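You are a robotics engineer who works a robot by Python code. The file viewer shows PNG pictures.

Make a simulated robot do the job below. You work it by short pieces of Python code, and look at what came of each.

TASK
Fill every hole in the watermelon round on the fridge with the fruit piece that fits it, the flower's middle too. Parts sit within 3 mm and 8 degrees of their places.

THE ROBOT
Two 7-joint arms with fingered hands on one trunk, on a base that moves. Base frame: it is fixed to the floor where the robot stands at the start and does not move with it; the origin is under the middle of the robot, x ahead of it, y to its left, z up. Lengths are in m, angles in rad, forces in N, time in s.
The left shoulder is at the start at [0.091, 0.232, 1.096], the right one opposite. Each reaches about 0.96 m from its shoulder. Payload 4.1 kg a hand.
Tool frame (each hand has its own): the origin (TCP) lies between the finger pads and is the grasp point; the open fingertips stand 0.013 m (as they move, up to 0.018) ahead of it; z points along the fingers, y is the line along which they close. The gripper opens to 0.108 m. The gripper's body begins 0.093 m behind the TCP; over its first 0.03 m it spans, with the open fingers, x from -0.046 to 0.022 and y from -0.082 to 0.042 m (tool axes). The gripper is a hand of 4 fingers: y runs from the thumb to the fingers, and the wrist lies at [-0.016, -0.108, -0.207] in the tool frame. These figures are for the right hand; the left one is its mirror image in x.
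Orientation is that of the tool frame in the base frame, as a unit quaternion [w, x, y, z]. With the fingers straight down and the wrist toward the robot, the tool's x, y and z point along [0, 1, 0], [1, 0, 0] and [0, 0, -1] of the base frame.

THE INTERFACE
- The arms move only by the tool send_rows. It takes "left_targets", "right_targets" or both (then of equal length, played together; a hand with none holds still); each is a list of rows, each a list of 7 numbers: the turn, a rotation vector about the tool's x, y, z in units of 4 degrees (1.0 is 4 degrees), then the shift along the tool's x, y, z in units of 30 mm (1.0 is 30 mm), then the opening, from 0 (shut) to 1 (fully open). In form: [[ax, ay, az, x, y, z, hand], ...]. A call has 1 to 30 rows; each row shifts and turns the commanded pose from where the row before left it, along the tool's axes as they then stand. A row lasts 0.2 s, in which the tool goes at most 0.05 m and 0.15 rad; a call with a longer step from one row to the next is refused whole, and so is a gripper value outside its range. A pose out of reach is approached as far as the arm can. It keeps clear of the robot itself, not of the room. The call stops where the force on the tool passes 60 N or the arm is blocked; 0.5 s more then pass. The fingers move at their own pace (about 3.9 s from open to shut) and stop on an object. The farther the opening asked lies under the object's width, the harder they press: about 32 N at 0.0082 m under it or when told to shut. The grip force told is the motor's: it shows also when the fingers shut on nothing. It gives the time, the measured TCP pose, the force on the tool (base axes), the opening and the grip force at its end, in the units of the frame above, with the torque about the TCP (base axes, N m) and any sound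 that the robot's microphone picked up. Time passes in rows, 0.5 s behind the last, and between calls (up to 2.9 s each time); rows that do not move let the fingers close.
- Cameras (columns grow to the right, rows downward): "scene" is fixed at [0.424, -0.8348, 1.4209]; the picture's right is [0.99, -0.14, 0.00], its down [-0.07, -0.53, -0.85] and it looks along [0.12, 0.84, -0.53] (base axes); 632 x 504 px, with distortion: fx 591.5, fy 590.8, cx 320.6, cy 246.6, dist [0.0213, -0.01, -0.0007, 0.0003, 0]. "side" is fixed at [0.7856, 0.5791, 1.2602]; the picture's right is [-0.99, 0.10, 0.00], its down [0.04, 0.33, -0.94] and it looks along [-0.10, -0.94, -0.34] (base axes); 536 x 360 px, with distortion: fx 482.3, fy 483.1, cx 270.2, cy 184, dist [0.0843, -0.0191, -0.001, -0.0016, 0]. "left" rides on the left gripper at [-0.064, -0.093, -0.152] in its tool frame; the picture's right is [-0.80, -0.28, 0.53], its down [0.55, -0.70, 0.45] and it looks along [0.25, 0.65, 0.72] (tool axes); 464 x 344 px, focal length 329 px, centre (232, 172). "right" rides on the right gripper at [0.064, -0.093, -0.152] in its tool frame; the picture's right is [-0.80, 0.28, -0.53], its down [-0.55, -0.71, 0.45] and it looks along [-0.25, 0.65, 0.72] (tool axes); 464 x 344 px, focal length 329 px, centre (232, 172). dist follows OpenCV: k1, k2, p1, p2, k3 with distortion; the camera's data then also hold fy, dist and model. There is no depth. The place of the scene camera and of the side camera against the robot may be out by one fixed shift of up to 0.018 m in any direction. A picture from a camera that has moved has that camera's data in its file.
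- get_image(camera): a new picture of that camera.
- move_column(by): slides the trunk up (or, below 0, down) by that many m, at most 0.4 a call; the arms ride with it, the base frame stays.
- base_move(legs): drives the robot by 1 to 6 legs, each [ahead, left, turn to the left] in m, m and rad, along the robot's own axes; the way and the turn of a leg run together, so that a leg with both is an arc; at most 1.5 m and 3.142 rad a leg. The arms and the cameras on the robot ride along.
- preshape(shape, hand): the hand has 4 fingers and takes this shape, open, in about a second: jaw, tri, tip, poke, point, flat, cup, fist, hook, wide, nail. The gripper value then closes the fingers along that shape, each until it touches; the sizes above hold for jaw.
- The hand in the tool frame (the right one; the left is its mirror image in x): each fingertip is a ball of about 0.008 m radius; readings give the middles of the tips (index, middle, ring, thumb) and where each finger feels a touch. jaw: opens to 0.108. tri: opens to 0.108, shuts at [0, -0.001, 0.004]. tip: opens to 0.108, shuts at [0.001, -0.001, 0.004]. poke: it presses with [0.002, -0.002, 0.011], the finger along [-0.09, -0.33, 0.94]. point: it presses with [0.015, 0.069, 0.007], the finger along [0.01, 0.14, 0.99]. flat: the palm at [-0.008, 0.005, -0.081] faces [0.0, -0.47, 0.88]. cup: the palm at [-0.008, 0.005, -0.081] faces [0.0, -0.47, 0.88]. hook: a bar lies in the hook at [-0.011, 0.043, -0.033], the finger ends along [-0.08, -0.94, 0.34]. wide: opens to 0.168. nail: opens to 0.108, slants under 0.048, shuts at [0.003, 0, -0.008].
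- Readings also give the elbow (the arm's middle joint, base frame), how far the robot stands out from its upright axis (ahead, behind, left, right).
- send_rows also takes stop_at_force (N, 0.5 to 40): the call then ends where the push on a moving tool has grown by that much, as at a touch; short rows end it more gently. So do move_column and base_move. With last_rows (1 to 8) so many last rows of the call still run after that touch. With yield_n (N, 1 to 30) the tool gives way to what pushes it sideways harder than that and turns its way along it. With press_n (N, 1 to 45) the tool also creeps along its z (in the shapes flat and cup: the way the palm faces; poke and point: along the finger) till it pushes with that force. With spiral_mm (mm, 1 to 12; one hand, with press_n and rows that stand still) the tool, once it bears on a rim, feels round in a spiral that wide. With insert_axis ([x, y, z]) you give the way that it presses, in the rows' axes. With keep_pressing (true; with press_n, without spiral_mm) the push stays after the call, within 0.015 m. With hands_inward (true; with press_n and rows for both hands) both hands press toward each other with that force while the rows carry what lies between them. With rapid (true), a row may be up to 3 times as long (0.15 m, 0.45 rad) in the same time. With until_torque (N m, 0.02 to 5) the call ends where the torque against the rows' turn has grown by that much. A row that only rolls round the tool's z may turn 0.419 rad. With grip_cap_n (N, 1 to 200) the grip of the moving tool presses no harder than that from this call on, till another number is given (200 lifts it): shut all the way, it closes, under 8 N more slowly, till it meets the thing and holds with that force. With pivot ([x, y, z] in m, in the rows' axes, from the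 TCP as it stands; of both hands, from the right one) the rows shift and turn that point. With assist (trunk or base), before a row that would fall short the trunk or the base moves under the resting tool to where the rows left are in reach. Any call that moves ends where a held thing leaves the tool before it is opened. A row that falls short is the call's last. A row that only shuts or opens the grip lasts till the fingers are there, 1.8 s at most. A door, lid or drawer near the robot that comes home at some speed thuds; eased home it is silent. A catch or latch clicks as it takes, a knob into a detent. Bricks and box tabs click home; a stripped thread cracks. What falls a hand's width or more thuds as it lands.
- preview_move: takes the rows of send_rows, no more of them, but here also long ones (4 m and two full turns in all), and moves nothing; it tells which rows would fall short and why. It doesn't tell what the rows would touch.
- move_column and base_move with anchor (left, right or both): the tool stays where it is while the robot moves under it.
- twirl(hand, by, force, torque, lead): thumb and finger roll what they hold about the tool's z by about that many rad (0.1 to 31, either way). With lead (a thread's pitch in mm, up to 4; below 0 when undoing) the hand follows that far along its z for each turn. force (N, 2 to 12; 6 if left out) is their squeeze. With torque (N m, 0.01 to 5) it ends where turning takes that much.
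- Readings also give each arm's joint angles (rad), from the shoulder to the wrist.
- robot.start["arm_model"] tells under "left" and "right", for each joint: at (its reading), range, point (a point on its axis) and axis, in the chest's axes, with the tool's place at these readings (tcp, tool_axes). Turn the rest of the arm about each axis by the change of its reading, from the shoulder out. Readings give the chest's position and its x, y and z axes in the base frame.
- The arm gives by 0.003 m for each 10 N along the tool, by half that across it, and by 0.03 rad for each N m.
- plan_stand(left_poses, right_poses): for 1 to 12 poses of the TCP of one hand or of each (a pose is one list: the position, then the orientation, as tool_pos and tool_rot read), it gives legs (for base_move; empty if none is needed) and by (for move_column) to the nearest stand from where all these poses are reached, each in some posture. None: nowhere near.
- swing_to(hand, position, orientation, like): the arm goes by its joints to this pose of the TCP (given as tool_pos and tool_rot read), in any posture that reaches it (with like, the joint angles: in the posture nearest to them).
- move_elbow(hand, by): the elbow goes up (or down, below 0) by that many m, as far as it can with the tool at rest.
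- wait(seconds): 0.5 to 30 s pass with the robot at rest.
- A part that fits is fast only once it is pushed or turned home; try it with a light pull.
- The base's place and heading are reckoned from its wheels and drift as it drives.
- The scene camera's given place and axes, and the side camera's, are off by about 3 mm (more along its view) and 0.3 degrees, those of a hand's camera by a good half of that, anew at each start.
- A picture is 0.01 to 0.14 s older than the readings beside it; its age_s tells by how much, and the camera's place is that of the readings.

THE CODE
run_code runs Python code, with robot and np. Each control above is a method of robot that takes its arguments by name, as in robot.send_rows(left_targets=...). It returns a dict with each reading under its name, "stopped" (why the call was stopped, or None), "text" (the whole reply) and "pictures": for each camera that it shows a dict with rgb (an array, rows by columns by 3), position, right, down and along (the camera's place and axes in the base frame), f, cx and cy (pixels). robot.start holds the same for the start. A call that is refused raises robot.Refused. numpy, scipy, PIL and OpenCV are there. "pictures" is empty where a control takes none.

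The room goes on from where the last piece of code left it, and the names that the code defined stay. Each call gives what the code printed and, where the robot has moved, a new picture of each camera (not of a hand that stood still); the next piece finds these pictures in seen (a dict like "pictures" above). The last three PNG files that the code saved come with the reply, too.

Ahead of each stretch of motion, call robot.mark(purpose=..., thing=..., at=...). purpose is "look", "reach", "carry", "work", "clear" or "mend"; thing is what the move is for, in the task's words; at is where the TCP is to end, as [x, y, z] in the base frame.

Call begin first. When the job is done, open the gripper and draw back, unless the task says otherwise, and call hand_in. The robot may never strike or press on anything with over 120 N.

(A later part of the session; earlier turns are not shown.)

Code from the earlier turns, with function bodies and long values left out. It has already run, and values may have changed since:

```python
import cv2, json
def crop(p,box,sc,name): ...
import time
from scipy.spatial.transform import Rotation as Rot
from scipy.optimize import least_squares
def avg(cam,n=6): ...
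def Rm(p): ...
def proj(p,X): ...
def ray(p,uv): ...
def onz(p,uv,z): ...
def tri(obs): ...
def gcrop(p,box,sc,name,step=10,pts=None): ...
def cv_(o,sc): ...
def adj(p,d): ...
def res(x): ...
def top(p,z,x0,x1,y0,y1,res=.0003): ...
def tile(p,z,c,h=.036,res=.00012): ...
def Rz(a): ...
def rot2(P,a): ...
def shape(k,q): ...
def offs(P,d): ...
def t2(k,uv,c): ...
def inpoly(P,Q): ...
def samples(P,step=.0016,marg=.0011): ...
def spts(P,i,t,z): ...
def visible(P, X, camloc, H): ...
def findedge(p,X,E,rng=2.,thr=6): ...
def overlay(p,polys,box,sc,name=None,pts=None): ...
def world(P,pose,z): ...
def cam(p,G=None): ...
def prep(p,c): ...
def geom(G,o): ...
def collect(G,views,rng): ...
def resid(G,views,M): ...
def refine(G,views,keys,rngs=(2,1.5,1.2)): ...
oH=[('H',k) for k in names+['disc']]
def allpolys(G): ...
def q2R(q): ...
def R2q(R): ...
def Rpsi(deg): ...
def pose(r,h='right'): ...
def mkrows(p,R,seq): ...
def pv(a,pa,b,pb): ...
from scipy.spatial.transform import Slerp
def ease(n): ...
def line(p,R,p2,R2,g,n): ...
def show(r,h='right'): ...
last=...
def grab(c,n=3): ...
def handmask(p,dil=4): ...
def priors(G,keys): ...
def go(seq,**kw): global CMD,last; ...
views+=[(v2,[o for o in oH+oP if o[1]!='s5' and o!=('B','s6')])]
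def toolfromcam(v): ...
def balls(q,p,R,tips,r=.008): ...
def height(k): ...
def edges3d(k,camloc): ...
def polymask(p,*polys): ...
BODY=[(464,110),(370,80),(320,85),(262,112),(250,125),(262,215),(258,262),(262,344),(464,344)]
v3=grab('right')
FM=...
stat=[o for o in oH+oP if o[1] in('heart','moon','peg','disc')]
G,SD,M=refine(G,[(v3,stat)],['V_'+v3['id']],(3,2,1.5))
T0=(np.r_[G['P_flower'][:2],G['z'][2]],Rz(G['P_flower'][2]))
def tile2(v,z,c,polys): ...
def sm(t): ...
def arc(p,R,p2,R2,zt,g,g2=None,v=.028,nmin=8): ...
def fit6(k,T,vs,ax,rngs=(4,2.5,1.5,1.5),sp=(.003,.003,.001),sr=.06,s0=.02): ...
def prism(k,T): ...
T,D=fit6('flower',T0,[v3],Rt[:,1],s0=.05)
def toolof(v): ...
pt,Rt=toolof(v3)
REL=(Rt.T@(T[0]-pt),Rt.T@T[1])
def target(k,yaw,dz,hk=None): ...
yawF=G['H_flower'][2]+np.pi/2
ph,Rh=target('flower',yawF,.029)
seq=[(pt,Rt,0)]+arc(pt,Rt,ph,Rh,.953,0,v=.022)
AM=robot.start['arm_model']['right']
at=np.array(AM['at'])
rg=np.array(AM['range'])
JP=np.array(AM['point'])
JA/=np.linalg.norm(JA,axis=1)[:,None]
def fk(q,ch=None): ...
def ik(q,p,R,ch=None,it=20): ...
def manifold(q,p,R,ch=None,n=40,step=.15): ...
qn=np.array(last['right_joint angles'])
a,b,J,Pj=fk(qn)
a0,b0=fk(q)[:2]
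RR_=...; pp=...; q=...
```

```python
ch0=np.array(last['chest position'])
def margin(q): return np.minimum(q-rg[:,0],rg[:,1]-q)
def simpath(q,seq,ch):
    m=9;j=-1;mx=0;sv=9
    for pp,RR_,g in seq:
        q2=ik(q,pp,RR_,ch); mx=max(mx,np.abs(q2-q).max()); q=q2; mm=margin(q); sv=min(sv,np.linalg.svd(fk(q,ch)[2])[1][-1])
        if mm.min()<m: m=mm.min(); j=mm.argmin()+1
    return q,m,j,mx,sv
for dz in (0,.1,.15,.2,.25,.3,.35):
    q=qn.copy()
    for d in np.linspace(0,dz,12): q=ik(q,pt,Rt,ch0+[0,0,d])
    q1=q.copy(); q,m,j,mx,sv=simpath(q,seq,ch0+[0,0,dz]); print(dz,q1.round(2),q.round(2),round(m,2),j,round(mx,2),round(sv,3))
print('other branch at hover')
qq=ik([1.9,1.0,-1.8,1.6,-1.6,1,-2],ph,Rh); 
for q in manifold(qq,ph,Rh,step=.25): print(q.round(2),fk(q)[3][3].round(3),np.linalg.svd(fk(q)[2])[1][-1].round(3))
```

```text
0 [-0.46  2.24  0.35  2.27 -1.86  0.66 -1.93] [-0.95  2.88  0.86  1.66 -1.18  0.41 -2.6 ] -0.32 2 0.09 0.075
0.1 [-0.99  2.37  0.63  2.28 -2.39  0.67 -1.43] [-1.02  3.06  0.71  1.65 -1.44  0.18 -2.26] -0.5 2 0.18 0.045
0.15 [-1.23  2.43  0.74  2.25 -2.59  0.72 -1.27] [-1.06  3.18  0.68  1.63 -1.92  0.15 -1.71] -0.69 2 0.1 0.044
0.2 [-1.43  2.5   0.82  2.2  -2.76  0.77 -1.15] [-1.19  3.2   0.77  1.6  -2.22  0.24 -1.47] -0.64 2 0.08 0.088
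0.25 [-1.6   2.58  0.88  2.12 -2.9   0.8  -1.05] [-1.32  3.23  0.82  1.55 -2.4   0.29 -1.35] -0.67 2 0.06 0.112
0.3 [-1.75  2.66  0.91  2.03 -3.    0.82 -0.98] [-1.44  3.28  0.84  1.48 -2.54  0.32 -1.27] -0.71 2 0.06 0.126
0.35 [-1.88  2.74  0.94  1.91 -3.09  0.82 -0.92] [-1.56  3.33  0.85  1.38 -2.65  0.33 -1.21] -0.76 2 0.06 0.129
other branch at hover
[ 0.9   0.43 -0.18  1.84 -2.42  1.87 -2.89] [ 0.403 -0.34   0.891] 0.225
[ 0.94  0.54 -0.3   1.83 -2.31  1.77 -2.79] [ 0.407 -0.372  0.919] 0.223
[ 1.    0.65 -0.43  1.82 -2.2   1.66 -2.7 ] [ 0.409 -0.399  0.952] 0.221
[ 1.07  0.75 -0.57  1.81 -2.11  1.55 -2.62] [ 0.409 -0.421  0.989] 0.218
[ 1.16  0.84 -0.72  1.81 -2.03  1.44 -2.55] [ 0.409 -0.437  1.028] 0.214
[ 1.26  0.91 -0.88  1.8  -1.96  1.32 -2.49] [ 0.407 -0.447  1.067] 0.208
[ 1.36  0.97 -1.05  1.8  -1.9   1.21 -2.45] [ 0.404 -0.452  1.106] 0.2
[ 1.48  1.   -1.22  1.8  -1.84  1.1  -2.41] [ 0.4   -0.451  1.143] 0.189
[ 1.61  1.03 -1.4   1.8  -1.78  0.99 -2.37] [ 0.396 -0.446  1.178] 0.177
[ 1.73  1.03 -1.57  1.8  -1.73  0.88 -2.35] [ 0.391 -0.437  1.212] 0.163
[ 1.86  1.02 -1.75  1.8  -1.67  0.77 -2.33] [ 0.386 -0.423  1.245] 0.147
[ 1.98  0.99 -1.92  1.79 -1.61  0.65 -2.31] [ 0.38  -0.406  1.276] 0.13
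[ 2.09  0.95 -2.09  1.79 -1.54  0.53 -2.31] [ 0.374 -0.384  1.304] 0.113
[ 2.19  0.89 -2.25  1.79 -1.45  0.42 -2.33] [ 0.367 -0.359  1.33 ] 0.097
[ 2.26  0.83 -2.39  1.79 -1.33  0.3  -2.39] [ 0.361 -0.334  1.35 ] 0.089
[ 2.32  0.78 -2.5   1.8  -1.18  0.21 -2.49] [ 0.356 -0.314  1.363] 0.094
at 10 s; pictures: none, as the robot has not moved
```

```python
plift=np.r_[pt[:2],.99]; ql,_,_,_,_=simpath(qn,line(pt,Rt,plift,Rt,0,8),ch0); print(ql)
psw=np.r_[ph[:2],.99]
plan=[('moon',3,28),('s6',-28,-35),('s5',3,-3),('heart',-30,-62),('peg',0,0)]
for qe in manifold(ik(qq,psw,Rh),psw,Rh,step=.25)[3:14]:
    X=[fk(ql+(qe-ql)*u) for u in np.linspace(0,1,30)]; P_=np.array([x[0] for x in X]); d=psw-plift; d/=np.linalg.norm(d)
    dev=np.linalg.norm(np.cross(P_-plift,d),axis=1).max(); tilt=np.degrees(max(np.arccos(-x[1][2,2].clip(-1,1)) for x in X))
    q,m,j,mx,sv=simpath(qe,line(psw,Rh,np.r_[ph[:2],.896],Rh,0,6),ch0); pc_,Rc=np.r_[ph[:2],.896],Rh; o=[]
    for k,pa,pb in plan:
        for xy,ps in((G['P_'+k][:2],pa),(G['H_'+(k if k!='peg' else 'flower')][:2],pb)):
            p2=np.r_[xy,.896]; q,m,j,mx,sv=simpath(q,arc(pc_,Rc,p2,Rpsi(ps),.953,0),ch0); pc_,Rc=p2,Rpsi(ps); o.append('%.2f/%d/%.2f'%(m,j,sv))
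    print(qe.round(2),'dev %.3f zmin %.3f zmax %.3f tilt %.0f'%(dev,P_[:,2].min(),P_[:,2].max(),tilt)); print('    ',' '.join(o),q.round(2))
```

```text
[-0.0866  2.0934  0.2748  2.2085 -1.5273  0.9261 -2.2706]
[ 1.19  0.76 -0.53  1.77 -2.04  1.64 -2.62] dev 0.091 zmin 0.969 zmax 0.999 tilt 12
     0.37/6/0.20 0.37/6/0.20 0.17/6/0.21 -0.30/6/0.21 -0.30/6/0.16 0.25/6/0.16 -0.20/6/0.19 -0.34/6/0.17 -0.30/6/0.13 0.07/4/0.13 [ 1.09  0.69 -0.66  1.89 -2.36  1.78 -2.12]
[ 1.26  0.85 -0.68  1.76 -1.95  1.52 -2.57] dev 0.086 zmin 0.972 zmax 0.999 tilt 13
     0.45/7/0.20 0.47/4/0.20 0.28/6/0.21 -0.20/6/0.21 -0.20/6/0.15 0.35/6/0.15 -0.07/6/0.19 -0.24/6/0.16 -0.22/6/0.12 0.07/4/0.12 [ 1.18  0.76 -0.79  1.88 -2.27  1.69 -2.03]
[ 1.36  0.92 -0.84  1.76 -1.87  1.4  -2.52] dev 0.080 zmin 0.975 zmax 0.999 tilt 15
     0.48/4/0.20 0.47/4/0.20 0.38/6/0.20 -0.09/6/0.21 -0.09/6/0.17 0.44/7/0.17 0.07/6/0.19 -0.14/6/0.16 -0.13/6/0.13 0.06/4/0.13 [ 1.28  0.83 -0.94  1.87 -2.2   1.59 -1.95]
[ 1.46  0.98 -1.01  1.76 -1.79  1.28 -2.49] dev 0.076 zmin 0.978 zmax 0.999 tilt 16
     0.48/4/0.19 0.47/4/0.19 0.47/4/0.19 0.03/6/0.21 0.03/6/0.16 0.46/7/0.17 0.19/6/0.19 -0.04/6/0.16 -0.03/6/0.14 0.06/4/0.14 [ 1.4   0.88 -1.11  1.87 -2.12  1.48 -1.87]
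[ 1.57  1.03 -1.18  1.76 -1.72  1.17 -2.47] dev 0.071 zmin 0.979 zmax 0.998 tilt 18
     0.48/4/0.18 0.47/4/0.18 0.47/4/0.18 0.16/6/0.21 0.15/6/0.16 0.47/7/0.16 0.25/4/0.20 0.07/6/0.16 0.04/4/0.14 0.05/4/0.15 [ 1.53  0.91 -1.29  1.86 -2.06  1.36 -1.8 ]
[ 1.69  1.05 -1.36  1.76 -1.66  1.06 -2.45] dev 0.066 zmin 0.980 zmax 0.998 tilt 20
     0.48/4/0.17 0.47/4/0.17 0.47/4/0.17 0.29/6/0.20 0.28/6/0.15 0.48/7/0.15 0.25/4/0.20 0.19/6/0.16 0.04/4/0.14 0.05/4/0.14 [ 1.67  0.92 -1.48  1.86 -1.99  1.24 -1.74]
[ 1.81  1.06 -1.53  1.76 -1.59  0.95 -2.44] dev 0.061 zmin 0.980 zmax 0.997 tilt 22
     0.48/4/0.16 0.47/4/0.15 0.47/4/0.15 0.42/6/0.20 0.42/6/0.14 0.49/7/0.15 0.26/4/0.19 0.26/4/0.16 0.04/4/0.13 0.05/4/0.14 [ 1.82  0.91 -1.68  1.85 -1.93  1.11 -1.67]
[ 1.93  1.06 -1.71  1.76 -1.52  0.84 -2.45] dev 0.055 zmin 0.979 zmax 0.996 tilt 24
     0.48/4/0.14 0.47/4/0.13 0.47/4/0.13 0.56/6/0.19 0.47/4/0.13 0.50/7/0.14 0.26/4/0.17 0.27/4/0.16 0.04/4/0.12 0.05/4/0.12 [ 1.97  0.87 -1.89  1.84 -1.87  0.97 -1.61]
[ 2.05  1.04 -1.88  1.76 -1.44  0.74 -2.46] dev 0.049 zmin 0.976 zmax 0.995 tilt 27
     0.46/3/0.12 0.46/3/0.11 0.40/3/0.11 0.41/3/0.17 0.31/3/0.12 0.31/3/0.13 0.27/4/0.15 0.28/4/0.16 0.05/4/0.10 0.06/4/0.10 [ 2.13  0.8  -2.12  1.83 -1.8   0.79 -1.54]
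[ 2.16  1.01 -2.05  1.76 -1.35  0.63 -2.49] dev 0.042 zmin 0.972 zmax 0.994 tilt 29
     0.22/3/0.10 0.21/3/0.09 0.14/3/0.09 0.14/3/0.15 -0.02/3/0.09 -0.02/3/0.10 0.03/3/0.12 0.03/3/0.13 -0.09/3/0.09 -0.12/3/0.08 [ 2.34  0.62 -2.43  1.82 -1.68  0.51 -1.46]
[ 2.26  0.96 -2.21  1.77 -1.24  0.52 -2.54] dev 0.043 zmin 0.966 zmax 0.993 tilt 32
     -0.06/3/0.08 -0.09/3/0.05 -0.35/3/0.04 -0.33/3/0.10 -0.43/3/0.05 -0.41/3/0.07 -0.74/3/0.06 -0.70/3/0.05 -0.97/3/0.04 -0.97/3/0.06 [ 2.6  -0.08 -3.07  1.81 -1.59 -0.28 -0.97]
at 10 s; pictures: none, as the robot has not moved
```

```python
CMD=(pt,Rt)
robot.mark(purpose='carry',thing='flower piece',at=list(psw))
go([(pt,Rt,0)]+line(pt,Rt,plift,Rt,0,6),grip_cap_n=7)
if last['stopped'] is None and last['right_grip_width']>.033:
    last=robot.swing_to(hand='right',position=[float(x) for x in psw],orientation=[float(x) for x in R2q(Rh)],like=[1.75,1.05,-1.45,1.76,-1.62,1.0,-2.45]); show(last)
```

```text
t 11.5 stopped None pos [ 0.45   -0.3272  0.9875] psi -0.32 z [-0.0014  0.0042 -1.    ]
right_force: [0.2, -0.7, -1.1]
right_moment: [-0.05, -0.01, 0.02]
right_grip_width: 0.039
right_grip_force: 6.8
right_fingertips: [[0.0098, 0.0263, 0.0038], [-0.0093, 0.0272, 0.0043], [-0.0275, -0.0046, -0.0712], [-0.0026, -0.027, 0.0029]]
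right_touch: [[0.0092, 0.0203, 0.0036], [-0.0088, 0.0214, 0.0044], -, [-0.0019, -0.0231, 0.0033]]
right_joint angles: [-0.079, 2.087, 0.278, 2.22, -1.536, 0.932, -2.258]
right joints allow a turn about the tool's z of: [5.585, -0.524]
meas-cmd mm [ 1.8984  0.1672 -2.5   ] deg [ 0.1997 -0.038   0.1992]
Traceback (most recent call last):
  File "code26", line 6, in <module>
    last=robot.swing_to(hand='right',position=[float(x) for x in psw],orientation=[float(x) for x in R2q(Rh)],like=[1.75,1.05,-1.45,1.76,-1.62,1.0,-2.45]); show(last)
Refused: it found no way there; nothing moved
at 12 s; pictures: scene, right, side
```

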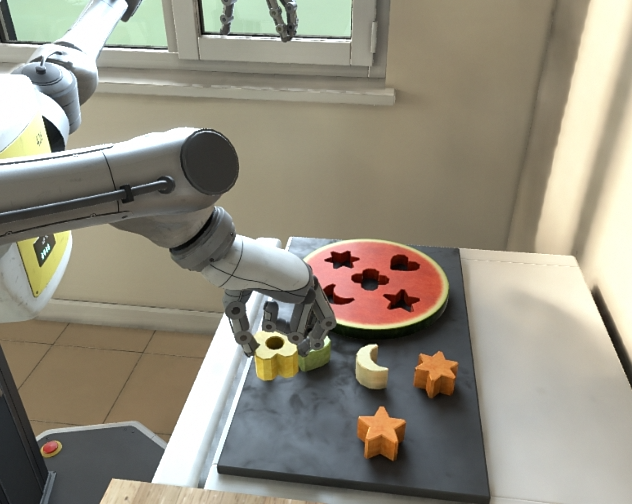

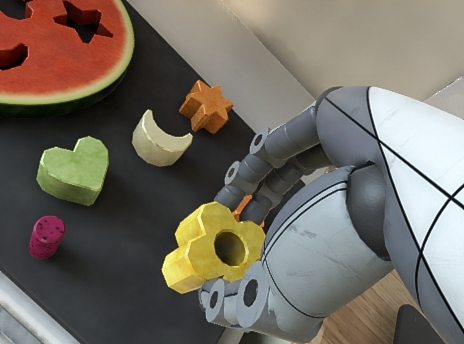

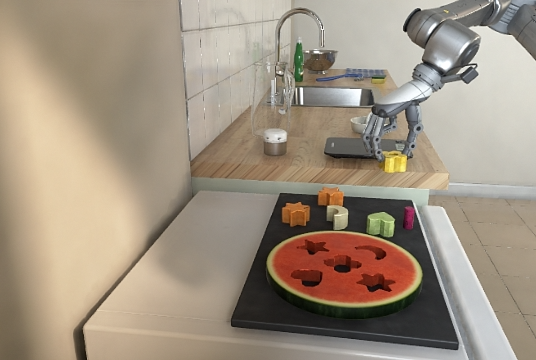

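```python
qn=np.array(last['right_joint angles']); a,b,J,Pj=fk(qn)
for q in manifold(qn,a,b,step=.25): print(q.round(2),fk(q)[3][3].round(3))
print('other')
qo=ik([.3,1.5,0,2.2,-1.6,1.5,-2.4],a,b)
for q in manifold(qo,a,b,step=.25): print(q.round(2),fk(q)[3][3].round(3))
```

```text
[-1.08  1.98  1.34  2.18 -1.64  1.1  -2.26] [ 0.114 -0.586  1.221]
[-0.91  1.98  1.17  2.18 -1.62  1.08 -2.26] [ 0.114 -0.585  1.224]
[-0.73  1.99  0.99  2.19 -1.61  1.07 -2.26] [ 0.113 -0.584  1.228]
[-0.56  1.99  0.81  2.2  -1.59  1.05 -2.26] [ 0.112 -0.582  1.233]
[-0.39  2.01  0.63  2.2  -1.58  1.03 -2.26] [ 0.11  -0.579  1.239]
[-0.22  2.04  0.45  2.21 -1.56  0.99 -2.26] [ 0.107 -0.575  1.249]
[-0.08  2.09  0.28  2.22 -1.54  0.93 -2.26] [ 0.103 -0.566  1.266]
[ 0.02  2.18  0.12  2.23 -1.49  0.83 -2.27] [ 0.097 -0.549  1.294]
[ 0.05  2.3   0.    2.23 -1.43  0.68 -2.29] [ 0.091 -0.521  1.329]
[ 0.05  2.43 -0.09  2.23 -1.34  0.53 -2.34] [ 0.089 -0.487  1.362]
[ 0.04  2.55 -0.17  2.24 -1.23  0.4  -2.44] [ 0.089 -0.455  1.387]
other
[ 0.58  1.11  0.24  2.27 -1.9   2.   -2.43] [ 0.247 -0.566  0.97 ]
[ 0.55  1.26  0.17  2.27 -1.83  1.84 -2.37] [ 0.219 -0.588  1.01 ]
[ 0.53  1.41  0.08  2.26 -1.77  1.67 -2.32] [ 0.192 -0.603  1.054]
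[ 0.54  1.56 -0.01  2.26 -1.72  1.51 -2.29] [ 0.167 -0.609  1.1  ]
[ 0.58  1.68 -0.14  2.26 -1.68  1.37 -2.27] [ 0.148 -0.608  1.143]
[ 0.69  1.77 -0.3   2.27 -1.65  1.27 -2.26] [ 0.136 -0.604  1.171]
[ 0.83  1.81 -0.48  2.27 -1.64  1.21 -2.25] [ 0.13  -0.6    1.188]
[ 1.    1.84 -0.66  2.28 -1.63  1.18 -2.25] [ 0.127 -0.598  1.198]
[ 1.16  1.85 -0.85  2.29 -1.64  1.16 -2.25] [ 0.125 -0.596  1.204]
[ 1.33  1.86 -1.03  2.3  -1.64  1.15 -2.24] [ 0.124 -0.595  1.209]
[ 1.5   1.86 -1.21  2.3  -1.65  1.13 -2.24] [ 0.123 -0.594  1.213]
[ 1.67  1.87 -1.4   2.3  -1.65  1.12 -2.24] [ 0.122 -0.593  1.217]
[ 1.84  1.87 -1.58  2.3  -1.66  1.11 -2.24] [ 0.121 -0.592  1.22 ]
[ 2.01  1.87 -1.76  2.3  -1.67  1.1  -2.24] [ 0.12  -0.591  1.223]
[ 2.18  1.86 -1.94  2.3  -1.68  1.09 -2.24] [ 0.119 -0.589  1.227]
[ 2.35  1.86 -2.13  2.29 -1.69  1.08 -2.24] [ 0.118 -0.588  1.231]
[ 2.52  1.85 -2.31  2.29 -1.69  1.06 -2.23] [ 0.117 -0.586  1.236]
[ 2.69  1.83 -2.49  2.28 -1.69  1.04 -2.23] [ 0.115 -0.583  1.244]
at 12 s; pictures: none, as the robot has not moved
```

```python
pn,Rn=pose(last); S=Slerp([0,1],Rot.from_matrix([Rn,Rh])); cands=[]
for u in (.2,.35,.5,.75,1):
    pm=pn+(psw-pn)*u; Rm_=S(u).as_matrix(); q0=ik([1.5,1.0,-1.1,1.76,-1.7,1.2,-2.47],psw,Rh); q0=simpath(q0,line(psw,Rh,pm,Rm_,0,10),ch0)[0]
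    for qe in manifold(q0,pm,Rm_,step=.3):
        X=[fk(qn+(qe-qn)*w) for w in np.linspace(0,1,20)]; P_=np.array([x[0] for x in X])
        tilt=np.degrees(max(np.arccos(-x[1][2,2].clip(-1,1)) for x in X)); qf=simpath(qe,line(pm,Rm_,psw,Rh,0,10),ch0)[0]
        if 1.3<qf[0]<2: print(u,qe.round(2),'tilt %.1f zmin %.3f'%(tilt,P_[:,2].min()),qf.round(2)); cands.append((u,pm,Rm_,qe,tilt,qf))
```

```text
0.2 [ 1.04  1.56 -0.6   2.21 -1.72  1.36 -2.26] tilt 4.1 zmin 0.986 [ 1.33  0.91 -0.81  1.76 -1.88  1.42 -2.53]
0.2 [ 1.2   1.62 -0.82  2.22 -1.7   1.27 -2.24] tilt 4.7 zmin 0.986 [ 1.42  0.96 -0.94  1.76 -1.82  1.33 -2.5 ]
0.2 [ 1.39  1.66 -1.04  2.23 -1.69  1.21 -2.23] tilt 5.4 zmin 0.985 [ 1.52  1.01 -1.1   1.76 -1.75  1.22 -2.48]
0.2 [ 1.58  1.68 -1.27  2.23 -1.68  1.15 -2.22] tilt 6.2 zmin 0.984 [ 1.64  1.04 -1.28  1.76 -1.69  1.11 -2.46]
0.2 [ 1.77  1.68 -1.49  2.23 -1.68  1.1  -2.21] tilt 7.2 zmin 0.983 [ 1.77  1.06 -1.46  1.76 -1.62  0.99 -2.45]
0.2 [ 1.96  1.68 -1.72  2.23 -1.67  1.05 -2.21] tilt 8.3 zmin 0.981 [ 1.89  1.06 -1.64  1.76 -1.55  0.88 -2.44]
0.35 [ 1.1   1.4  -0.62  2.16 -1.77  1.44 -2.28] tilt 6.0 zmin 0.983 [ 1.33  0.9  -0.79  1.76 -1.89  1.44 -2.54]
0.35 [ 1.25  1.47 -0.83  2.16 -1.74  1.33 -2.25] tilt 6.8 zmin 0.984 [ 1.42  0.96 -0.94  1.76 -1.82  1.33 -2.5 ]
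0.35 [ 1.42  1.52 -1.05  2.17 -1.71  1.23 -2.24] tilt 7.8 zmin 0.983 [ 1.52  1.01 -1.11  1.76 -1.75  1.22 -2.47]
0.35 [ 1.6   1.55 -1.28  2.17 -1.7   1.15 -2.22] tilt 8.9 zmin 0.982 [ 1.65  1.04 -1.29  1.76 -1.68  1.1  -2.46]
0.35 [ 1.78  1.56 -1.5   2.17 -1.68  1.08 -2.21] tilt 10.2 zmin 0.981 [ 1.77  1.06 -1.47  1.76 -1.61  0.99 -2.44]
0.35 [ 1.97  1.55 -1.73  2.17 -1.67  1.01 -2.2 ] tilt 11.7 zmin 0.979 [ 1.9   1.06 -1.66  1.76 -1.54  0.87 -2.44]
0.5 [ 1.15  1.25 -0.65  2.09 -1.82  1.49 -2.32] tilt 7.8 zmin 0.980 [ 1.31  0.89 -0.77  1.76 -1.9   1.45 -2.54]
0.5 [ 1.29  1.33 -0.85  2.09 -1.77  1.36 -2.29] tilt 8.9 zmin 0.981 [ 1.41  0.96 -0.93  1.76 -1.82  1.33 -2.5 ]
0.5 [ 1.45  1.39 -1.07  2.09 -1.73  1.25 -2.26] tilt 10.1 zmin 0.982 [ 1.53  1.01 -1.11  1.76 -1.75  1.21 -2.47]
0.5 [ 1.62  1.42 -1.29  2.1  -1.7   1.15 -2.24] tilt 11.5 zmin 0.981 [ 1.65  1.05 -1.29  1.76 -1.68  1.1  -2.45]
0.5 [ 1.79  1.43 -1.51  2.1  -1.68  1.05 -2.23] tilt 13.1 zmin 0.980 [ 1.78  1.06 -1.48  1.76 -1.61  0.98 -2.44]
0.5 [ 1.97  1.43 -1.73  2.1  -1.65  0.96 -2.22] tilt 15.0 zmin 0.978 [ 1.91  1.06 -1.67  1.76 -1.54  0.87 -2.44]
0.75 [ 1.35  1.13 -0.88  1.94 -1.81  1.37 -2.38] tilt 12.2 zmin 0.979 [ 1.41  0.95 -0.92  1.76 -1.83  1.34 -2.51]
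0.75 [ 1.49  1.19 -1.09  1.94 -1.75  1.24 -2.34] tilt 13.9 zmin 0.980 [ 1.53  1.01 -1.11  1.76 -1.75  1.21 -2.47]
0.75 [ 1.65  1.23 -1.31  1.95 -1.7   1.12 -2.32] tilt 15.7 zmin 0.981 [ 1.66  1.05 -1.31  1.76 -1.68  1.09 -2.45]
0.75 [ 1.81  1.24 -1.52  1.95 -1.65  1.   -2.31] tilt 17.7 zmin 0.980 [ 1.8   1.06 -1.51  1.76 -1.6   0.97 -2.44]
0.75 [ 1.97  1.24 -1.74  1.94 -1.6   0.89 -2.3 ] tilt 20.1 zmin 0.978 [ 1.93  1.06 -1.7   1.76 -1.52  0.85 -2.45]
1 [ 1.4   0.95 -0.91  1.76 -1.84  1.35 -2.51] tilt 15.5 zmin 0.977 [ 1.4   0.95 -0.91  1.76 -1.84  1.35 -2.51]
1 [ 1.53  1.01 -1.11  1.76 -1.75  1.21 -2.47] tilt 17.4 zmin 0.980 [ 1.53  1.01 -1.11  1.76 -1.75  1.21 -2.47]
1 [ 1.67  1.05 -1.32  1.76 -1.67  1.08 -2.45] tilt 19.6 zmin 0.981 [ 1.67  1.05 -1.32  1.76 -1.67  1.08 -2.45]
1 [ 1.81  1.06 -1.53  1.76 -1.59  0.95 -2.44] tilt 21.9 zmin 0.981 [ 1.81  1.06 -1.53  1.76 -1.59  0.95 -2.44]
1 [ 1.96  1.06 -1.74  1.76 -1.51  0.82 -2.45] tilt 24.7 zmin 0.979 [ 1.96  1.06 -1.74  1.76 -1.51  0.82 -2.45]
at 12 s; pictures: none, as the robot has not moved
```

```python
robot.mark(purpose='carry',thing='flower piece',at=list(ph))
for i in (10,4,3,2):
    u,pm,Rm_,qe,tilt,qf=cands[i]
    try:
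        last=robot.swing_to(hand='right',position=[float(x) for x in pm],orientation=[float(x) for x in R2q(Rm_)],like=[float(x) for x in qe]); print(i); show(last); break
    except robot.Refused as e: print(i,e)
```

```text
10 it found no way there; nothing moved
4 it found no way there; nothing moved
3 it found no way there; nothing moved
2 it found no way there; nothing moved
at 12 s; pictures: scene, side
```

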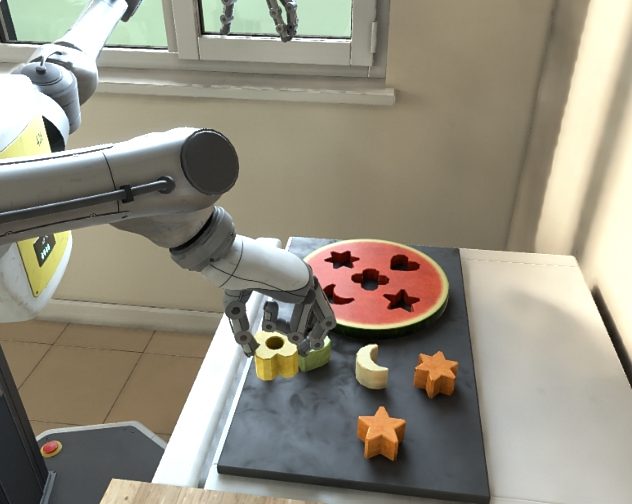

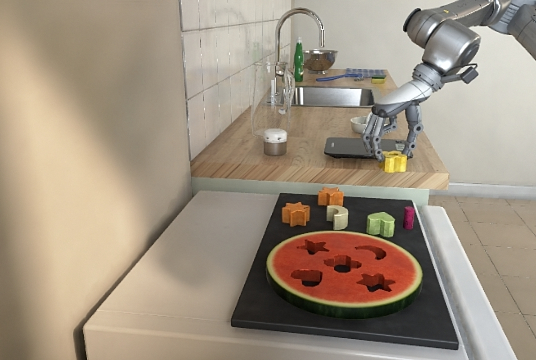

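```python
def bez(p0,R0,pv,Rv,p1,R1,n=26):
    r1=Rot.from_matrix(Rv@R0.T).as_rotvec(); r2=Rot.from_matrix(R1@R0.T).as_rotvec(); out=[]
    for t in ease(n):
        out.append(((1-t)**2*p0+2*t*(1-t)*pv+t*t*p1,Rot.from_rotvec(2*t*(1-t)*r1+t*t*r2).as_matrix()@R0,0))
    return out
off=a-pn; chx=ch0-off
pe=np.r_[ph[:2],.945]
rng_=np.random.default_rng(0); res_=[]; t0=time.time()
while time.time()-t0<50:
    d=np.array([rng_.uniform(-.15,.1),rng_.uniform(-.15,.1),rng_.uniform(0,.3)]); w=np.array([rng_.uniform(-.6,.6),rng_.uniform(-.6,.6),rng_.uniform(0,1.0)])
    sq=bez(pn,Rn,pn+d,Rot.from_rotvec(w).as_matrix()@Rn,pe,Rh,20)
    q,m,j,mx,sv=simpath(qn,sq,chx)
    if m>.1:
        P_=np.array([pn]+[s[0] for s in sq]); Ln=np.linalg.norm(np.diff(P_,axis=0),axis=1).sum(); tl=np.degrees(max(np.arccos(-s[1][2,2].clip(-1,1)) for s in sq))
        res_.append((Ln+tl*.004,Ln,tl,d,w,q,m,j,mx,sv))
res_.sort(key=lambda x:x[0]); print(len(res_))
for r in res_[:20]: print('%.3f %.3f %.0f'%r[:3],r[3].round(2),r[4].round(2),r[5].round(2),'%.2f %d %.2f %.3f'%r[6:])
```

```text
290
0.356 0.338 5 [-0.09 -0.02  0.02] [ 0.09 -0.13  0.64] [ 1.22  0.86 -0.76  1.81 -1.98  1.44 -2.53] 0.25 4 0.29 0.008
0.359 0.333 6 [-0.09 -0.01  0.01] [ 0.22 -0.01  0.75] [ 1.24  0.88 -0.78  1.81 -1.97  1.41 -2.52] 0.16 7 0.35 0.037
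0.363 0.345 4 [-0.01 -0.1   0.  ] [-0.01 -0.16  0.52] [ 1.2   0.84 -0.72  1.81 -2.    1.46 -2.54] 0.22 7 0.35 0.037
0.364 0.321 11 [-0.06 -0.03  0.01] [-0.06 -0.38  0.69] [ 1.2   0.84 -0.72  1.81 -2.    1.46 -2.54] 0.22 4 0.28 0.041
0.368 0.314 13 [-0.01 -0.05  0.  ] [ 0.05 -0.47  0.5 ] [ 1.2   0.84 -0.71  1.81 -2.    1.47 -2.54] 0.25 4 0.23 0.045
0.368 0.325 11 [-0.04 -0.06  0.03] [0.36 0.1  0.55] [ 1.25  0.88 -0.79  1.81 -1.96  1.41 -2.51] 0.15 7 0.30 0.019
0.369 0.308 15 [-0.02  0.04  0.02] [ 0.47 -0.26  0.71] [ 1.26  0.89 -0.82  1.8  -1.95  1.39 -2.5 ] 0.21 7 0.24 0.023
0.370 0.342 7 [-0.07 -0.06  0.04] [0.23 0.06 0.56] [ 1.23  0.87 -0.77  1.81 -1.97  1.42 -2.52] 0.16 7 0.39 0.025
0.370 0.316 14 [-0.03 -0.03  0.03] [-0.09 -0.48  0.66] [ 1.2   0.84 -0.72  1.81 -2.    1.47 -2.54] 0.23 4 0.28 0.026
0.371 0.319 13 [-0.06  0.    0.02] [ 0.1  -0.45  0.49] [ 1.21  0.85 -0.73  1.81 -1.99  1.46 -2.54] 0.17 4 0.28 0.027
0.373 0.300 18 [-0.    0.02  0.  ] [ 0.5  -0.4   0.66] [ 1.24  0.88 -0.78  1.81 -1.97  1.42 -2.52] 0.25 7 0.15 0.050
0.376 0.365 3 [-0.04 -0.12  0.04] [ 0.08 -0.05  0.59] [ 1.22  0.86 -0.75  1.81 -1.98  1.44 -2.53] 0.10 7 0.26 0.044
0.376 0.326 13 [ 0.01 -0.07  0.03] [ 0.08 -0.43  0.29] [ 1.2   0.84 -0.72  1.81 -2.    1.46 -2.54] 0.27 4 0.25 0.023
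0.379 0.349 7 [-0.05 -0.1   0.03] [ 0.1  -0.24  0.67] [ 1.21  0.85 -0.74  1.81 -1.99  1.45 -2.53] 0.12 7 0.22 0.048
0.380 0.307 18 [ 0.04 -0.01  0.  ] [ 0.32 -0.57  0.7 ] [ 1.22  0.86 -0.76  1.81 -1.98  1.44 -2.53] 0.21 7 0.15 0.049
0.381 0.324 14 [-0.06  0.04  0.02] [ 0.34 -0.37  0.9 ] [ 1.25  0.88 -0.79  1.81 -1.96  1.41 -2.51] 0.17 7 0.19 0.050
0.382 0.319 16 [-0.05 -0.01  0.03] [ 0.12 -0.54  0.77] [ 1.21  0.85 -0.73  1.81 -1.99  1.45 -2.53] 0.22 7 0.21 0.047
0.383 0.331 13 [-0.07 -0.02  0.04] [ 0.43 -0.13  0.62] [ 1.25  0.88 -0.8   1.81 -1.96  1.41 -2.51] 0.21 7 0.20 0.050
0.383 0.338 11 [-0.06 -0.07  0.03] [0.38 0.08 0.3 ] [ 1.24  0.87 -0.78  1.81 -1.97  1.42 -2.52] 0.30 4 0.28 0.025
0.385 0.311 19 [-0.02  0.06  0.03] [ 0.49 -0.43  0.45] [ 1.24  0.88 -0.78  1.81 -1.97  1.42 -2.52] 0.23 4 0.21 0.029
at 12 s; pictures: none, as the robot has not moved
```

```python
CMD=(pn,Rn)
seq=bez(pn,Rn,pn+[-.02,0,.005],Rot.from_rotvec([.45,-.38,.68]).as_matrix()@Rn,np.r_[ph[:2],.928],Rh,22)
print(simpath(qn,seq,chx)); print(np.array([s[0] for s in seq])[::2])
robot.mark(purpose='carry',thing='flower piece',at=list(seq[-1][0]))
go(seq)
```

```text
(array([ 1.191 ,  0.8562, -0.7593,  1.8156, -2.0077,  1.4207, -2.5244]), np.float64(0.21445024354570696), np.int64(7), np.float64(0.13847819597009808), np.float64(0.0496919925337696))
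[[ 0.4492 -0.3271  0.9877]
 [ 0.448  -0.3254  0.9878]
 [ 0.449  -0.32    0.9872]
 [ 0.4539 -0.3089  0.9851]
 [ 0.4641 -0.2908  0.9811]
 [ 0.4801 -0.265   0.9751]
 [ 0.5017 -0.2324  0.9672]
 [ 0.5274 -0.1949  0.9578]
 [ 0.555  -0.1557  0.9479]
 [ 0.5812 -0.1189  0.9385]
 [ 0.6027 -0.0891  0.9308]]
t 16.6 stopped None pos [ 0.608  -0.0774  0.9295] psi 26.91 z [ 0.001   0.0017 -1.    ]
right_force: [-0.1, 0.7, -0.4]
right_moment: [0.0, 0.0, 0.01]
right_grip_width: 0.0387
right_grip_force: 6.8
right_fingertips: [[0.0098, 0.0263, 0.0038], [-0.0093, 0.0272, 0.0043], [-0.0275, -0.0046, -0.0712], [-0.0026, -0.027, 0.0029]]
right_touch: [[0.0096, 0.0207, 0.0038], [-0.0089, 0.0216, 0.004], -, [-0.002, -0.023, 0.0024]]
right_joint angles: [1.189, 0.855, -0.749, 1.831, -2.018, 1.433, -2.519]
right joints allow a turn about the tool's z of: [6.109, -0.349]
meas-cmd mm [-2.4552  0.9716  1.5   ] deg [-0.0225 -0.2439 -0.054 ]
at 17 s; pictures: scene, right, side
```

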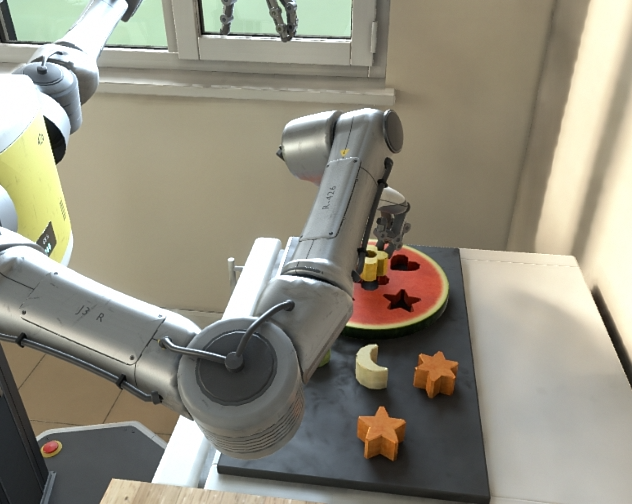

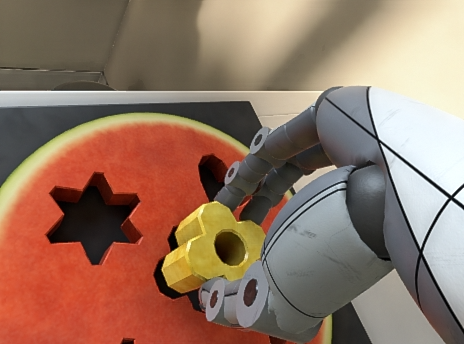

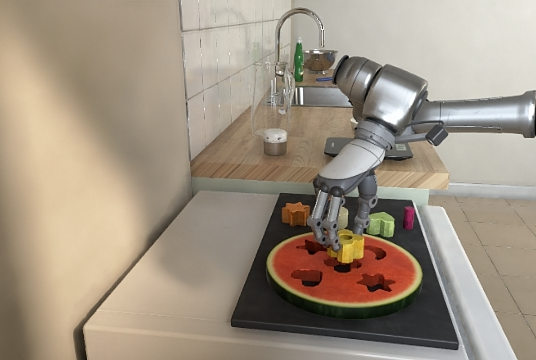

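```python
print(last['right_elbow'],last['chest position'],last['robot x, y, heading'])
def piecemask(v,k,T,dil=5):
    q=cam(v); a,b=[proj(q,X) for X in prism(k,T)]; m=np.zeros(v['rgb'].shape[:2],np.uint8)
    for P in [a,b]+[np.array([a[i-1],a[i],b[i],b[i-1]]) for i in range(len(a))]: cv2.fillPoly(m,[P.round().astype(np.int32)],1)
    return cv2.dilate(m,np.ones((2*dil+1,)*2,np.uint8))>0
v4=grab('right'); pt,Rt=toolof(v4); T=(pt+Rt@REL[0],Rt@REL[1])
hm=polymask(v4,BODY,*FM); v4['mask']=hm|piecemask(v4,'flower',T)
G,SD,M=refine(G,[(v4,oH)],['V_'+v4['id']],(5,3,2,1.5)); print(G['V_'+v4['id']])
views+=[(v3,stat),(v4,oH)]
G,SD,M=refine(G,views,list(G.keys()),(2.5,1.5))
for k in G:
    if k[0] in 'zcCVH': print(k,G[k])
pt,Rt=toolof(v4); T=(pt+Rt@REL[0],Rt@REL[1]); print('pred',T[0],pt)
w4=dict(v4); w4['mask']=hm
T,D=fit6('flower',T,[w4],Rt[:,1],s0=.04)
print('hole',G['H_flower'][:2],np.degrees(G['H_flower'][2])+90)
def hpolys(): return [world(*geom(G,o)) for o in oH]
sd2=grab('side',2)
overlay(cam(v4),hpolys()+prism('flower',T),(0,100,340,344),4,'a.png');overlay(cam(sd2),hpolys()+prism('flower',T),(280,210,410,305),9,'b.png');
```

```text
[0.4113, -0.4396, 1.0385] [0.0045, 0.0005, 1.0708] [0.0005, 0.0005, 0.004]
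rms px 0.384896942169804 n 191
[ 0.001  -0.0007  0.0004  0.0017  0.0022 -0.0006]
rms px 0.3149012995501621 n 5631
z [0.8672 0.8857 0.8971]
clr [0.0008]
zpeg [0.0104]
H_disc [ 0.6086 -0.0821 -0.    ]
H_flower [ 0.6083 -0.0819 -0.2644]
H_heart [ 0.6717 -0.0454  0.5243]
H_moon [ 0.547  -0.1175  0.5257]
H_s6 [ 0.5735 -0.0213 -0.0531]
H_s5 [ 0.6433 -0.1426 -0.0151]
C_scene [ 0.0054 -0.0095  0.0093 -0.0034 -0.0028 -0.0045]
C_side [-0.0087 -0.0017 -0.01   -0.0019  0.0014  0.0007]
C_right [-0.0001 -0.0012  0.0026 -0.0023 -0.0008  0.0005]
C_left [ 0.0014 -0.0002 -0.0028  0.0004  0.0017 -0.0018]
V_1 [-0.0007  0.0003 -0.0005  0.0002  0.0014 -0.0005]
V_2 [-0.     -0.0002 -0.0001  0.0015 -0.0001  0.0001]
V_right [ 0.0006  0.0004  0.0004  0.0003 -0.0016  0.0005]
V_left [ 0.0001  0.0002 -0.0002 -0.0014  0.0005 -0.0006]
V_3 [-0.0005 -0.0007  0.0004 -0.0005 -0.0007  0.0003]
V_4 [ 0.0001  0.0003 -0.0001 -0.0017 -0.0004  0.0001]
V_5 [ 0.0004 -0.0004 -0.      0.0011  0.0012 -0.0002]
pred [ 0.6052 -0.0806  0.9308] [ 0.6072 -0.078   0.9293]
flower top [ 0.606  -0.0814  0.9308] yaw 75.43 tilt deg [ 0.1901 -0.2869] squeeze 0.047 sd [0.2644 0.0403 0.3976] [0.1633 0.1763 0.1477] rms 0.37 [137]
hole [ 0.6083 -0.0819] 74.8484052351756
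at 17 s; pictures: a.png, b.png
```

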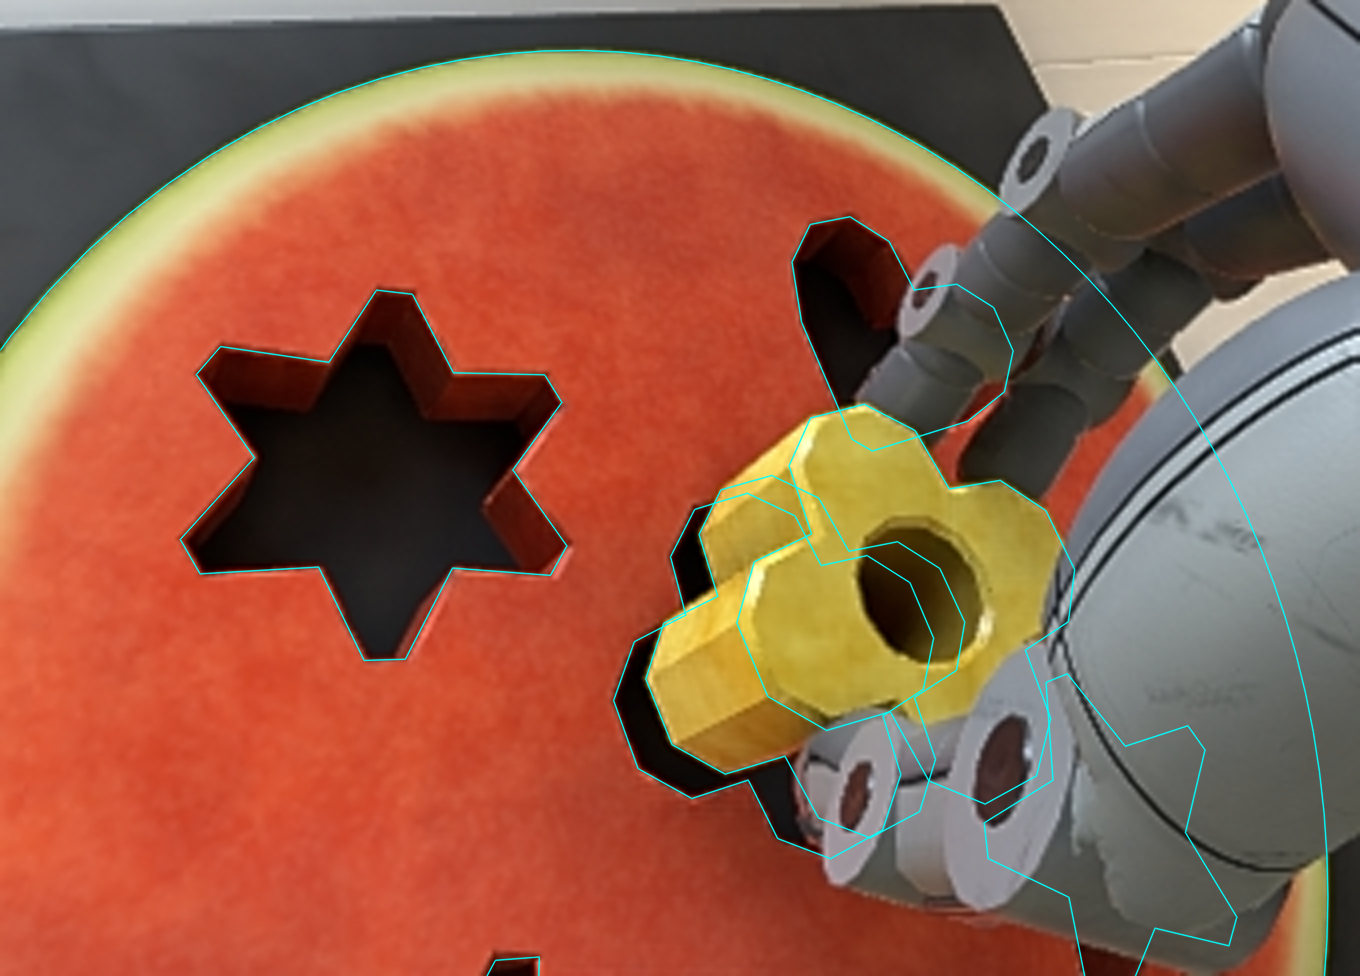

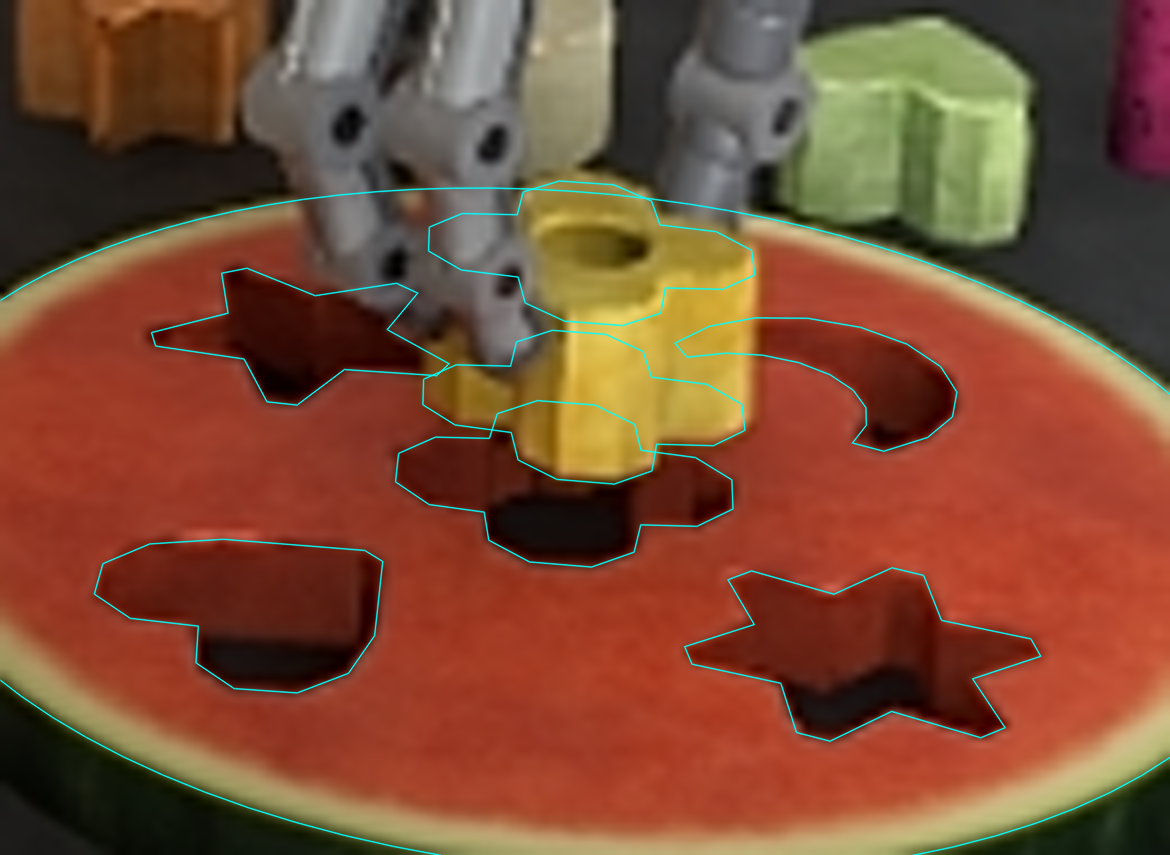

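```python
def fingermask(v,pt,Rt,tips,r=.0095):
    q=cam(v); m=np.zeros(v['rgb'].shape[:2],np.uint8)
    for j in (0,1,3):
        t=np.array(tips[j]); ch=[t,t+[0,.012,-.012],t+[0,.02,-.034],t+[0,0,-.07]] if j<3 else [t,t+[0,-.009,-.016],t+[0,-.018,-.045],t+[0,-.018,-.08]]
        for a,b in zip(ch,ch[1:]):
            for u in np.linspace(0,1,8):
                X=pt+Rt@(a+(b-a)*u); uv=proj(q,X)[0]; cv2.circle(m,tuple(int(x) for x in uv.round()),int(np.ceil(r*q['f']/((X-q['position'])@q['along']))),1,-1)
    return m>0
sd2['mask']=fingermask(sd2,pt,Rt,last['right_fingertips'])
T,D=fit6('flower',T,[w4,sd2],Rt[:,1],s0=.04,rngs=(2,1.5))
REL=(Rt.T@(T[0]-pt),Rt.T@T[1]); CMD=(pt,Rt)
p1,R1=target('flower',yawF,.028); p2,R2=target('flower',yawF,.022)
robot.mark(purpose='carry',thing='flower piece',at=list(target('flower',yawF,.002)[0]))
go([(p1,R1,0),(p2,R2,0)])
def measure(k,hmfun,objs,yaw,hk=None,s0=.04,extra=[],sidefit=True):
    global G,REL,CMD,T,pt,Rt,vv,sv_
    vv=grab('right'); pt,Rt=toolof(vv); T=(pt+Rt@REL[0],Rt@REL[1])
    hm=hmfun(vv); vv['mask']=hm|piecemask(vv,k,T,7)
    for kk,TT in extra: vv['mask']|=piecemask(vv,kk,TT,5)
    G,SD,M=refine(G,[(vv,objs)],['V_'+vv['id']],(5,3,2,1.5)); print('V',G['V_'+vv['id']])
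    pt,Rt=toolof(vv); T=(pt+Rt@REL[0],Rt@REL[1]); print('tool',pt,'pred',T[0])
    w=dict(vv); w['mask']=hm; sv_=grab('side',2); sv_['mask']=fingermask(sv_,pt,Rt,last['right_fingertips'])
    T,D=fit6(k,T,[w,sv_] if sidefit else [w],Rt[:,1],s0=s0)
    REL=(Rt.T@(T[0]-pt),Rt.T@T[1]); CMD=(pt,Rt)
    bot=T[0]-T[1][:,2]*height(k)
    print('bottom - hole mm',(bot-np.r_[G['H_'+(hk or k)][:2],G['z'][0]])*1e3,'yaw err',np.degrees(np.arctan2(T[1][1,0],T[1][0,0])-yaw))
    overlay(cam(vv),hpolys()+prism(k,T),(40,100,340,344),4,'a.png',D[0][1]); u,v=proj(cam(sv_),bot)[0].astype(int)
    overlay(cam(sv_),hpolys()+prism(k,T),(u-55,v-50,u+55,v+35),9,'b.png')
measure('flower',lambda v:polymask(v,BODY,*FM),oH,yawF)
```

```text
flower top [ 0.6054 -0.0814  0.9317] yaw 75.46 tilt deg [ 0.1117 -0.2122] squeeze 0.052 sd [0.0573 0.0386 0.075 ] [0.1456 0.1517 0.1408] rms 0.57 [137, 155]
t 17.4 stopped None pos [ 0.6106 -0.0792  0.9174] psi 26.5 z [-0.0017  0.0011 -1.    ]
right_force: [0.3, 0.0, -0.6]
right_moment: [0.0, -0.03, 0.0]
right_grip_width: 0.0387
right_grip_force: 6.6
right_fingertips: [[0.0098, 0.0263, 0.0038], [-0.0093, 0.0272, 0.0043], [-0.0275, -0.0046, -0.0712], [-0.0026, -0.027, 0.0029]]
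right_touch: [[0.0086, 0.0202, 0.004], [-0.0093, 0.0215, 0.004], -, [-0.0014, -0.023, 0.0032]]
right_joint angles: [1.169, 0.855, -0.759, 1.831, -2.037, 1.415, -2.515]
right joints allow a turn about the tool's z of: [6.109, -0.349]
meas-cmd mm [ 0.4407 -0.6444  0.702 ] deg [0.0907 0.2888 0.1327]
rms px 0.45618057329752093 n 177
V [-0.0004  0.0007 -0.0007 -0.0012 -0.0004  0.0002]
tool [ 0.6096 -0.0797  0.9168] pred [ 0.6078 -0.0831  0.9191]
flower top [ 0.6078 -0.0831  0.919 ] yaw 74.82 tilt deg [ 0.2352 -0.0039] squeeze 0.052 sd [0.0571 0.0382 0.0765] [0.1417 0.1453 0.1389] rms 0.53 [138, 150]
bottom - hole mm [-0.5899 -1.1885 21.9771] yaw err -0.09594931024557135
at 17 s; pictures: scene, right, side, a.png, b.png
```

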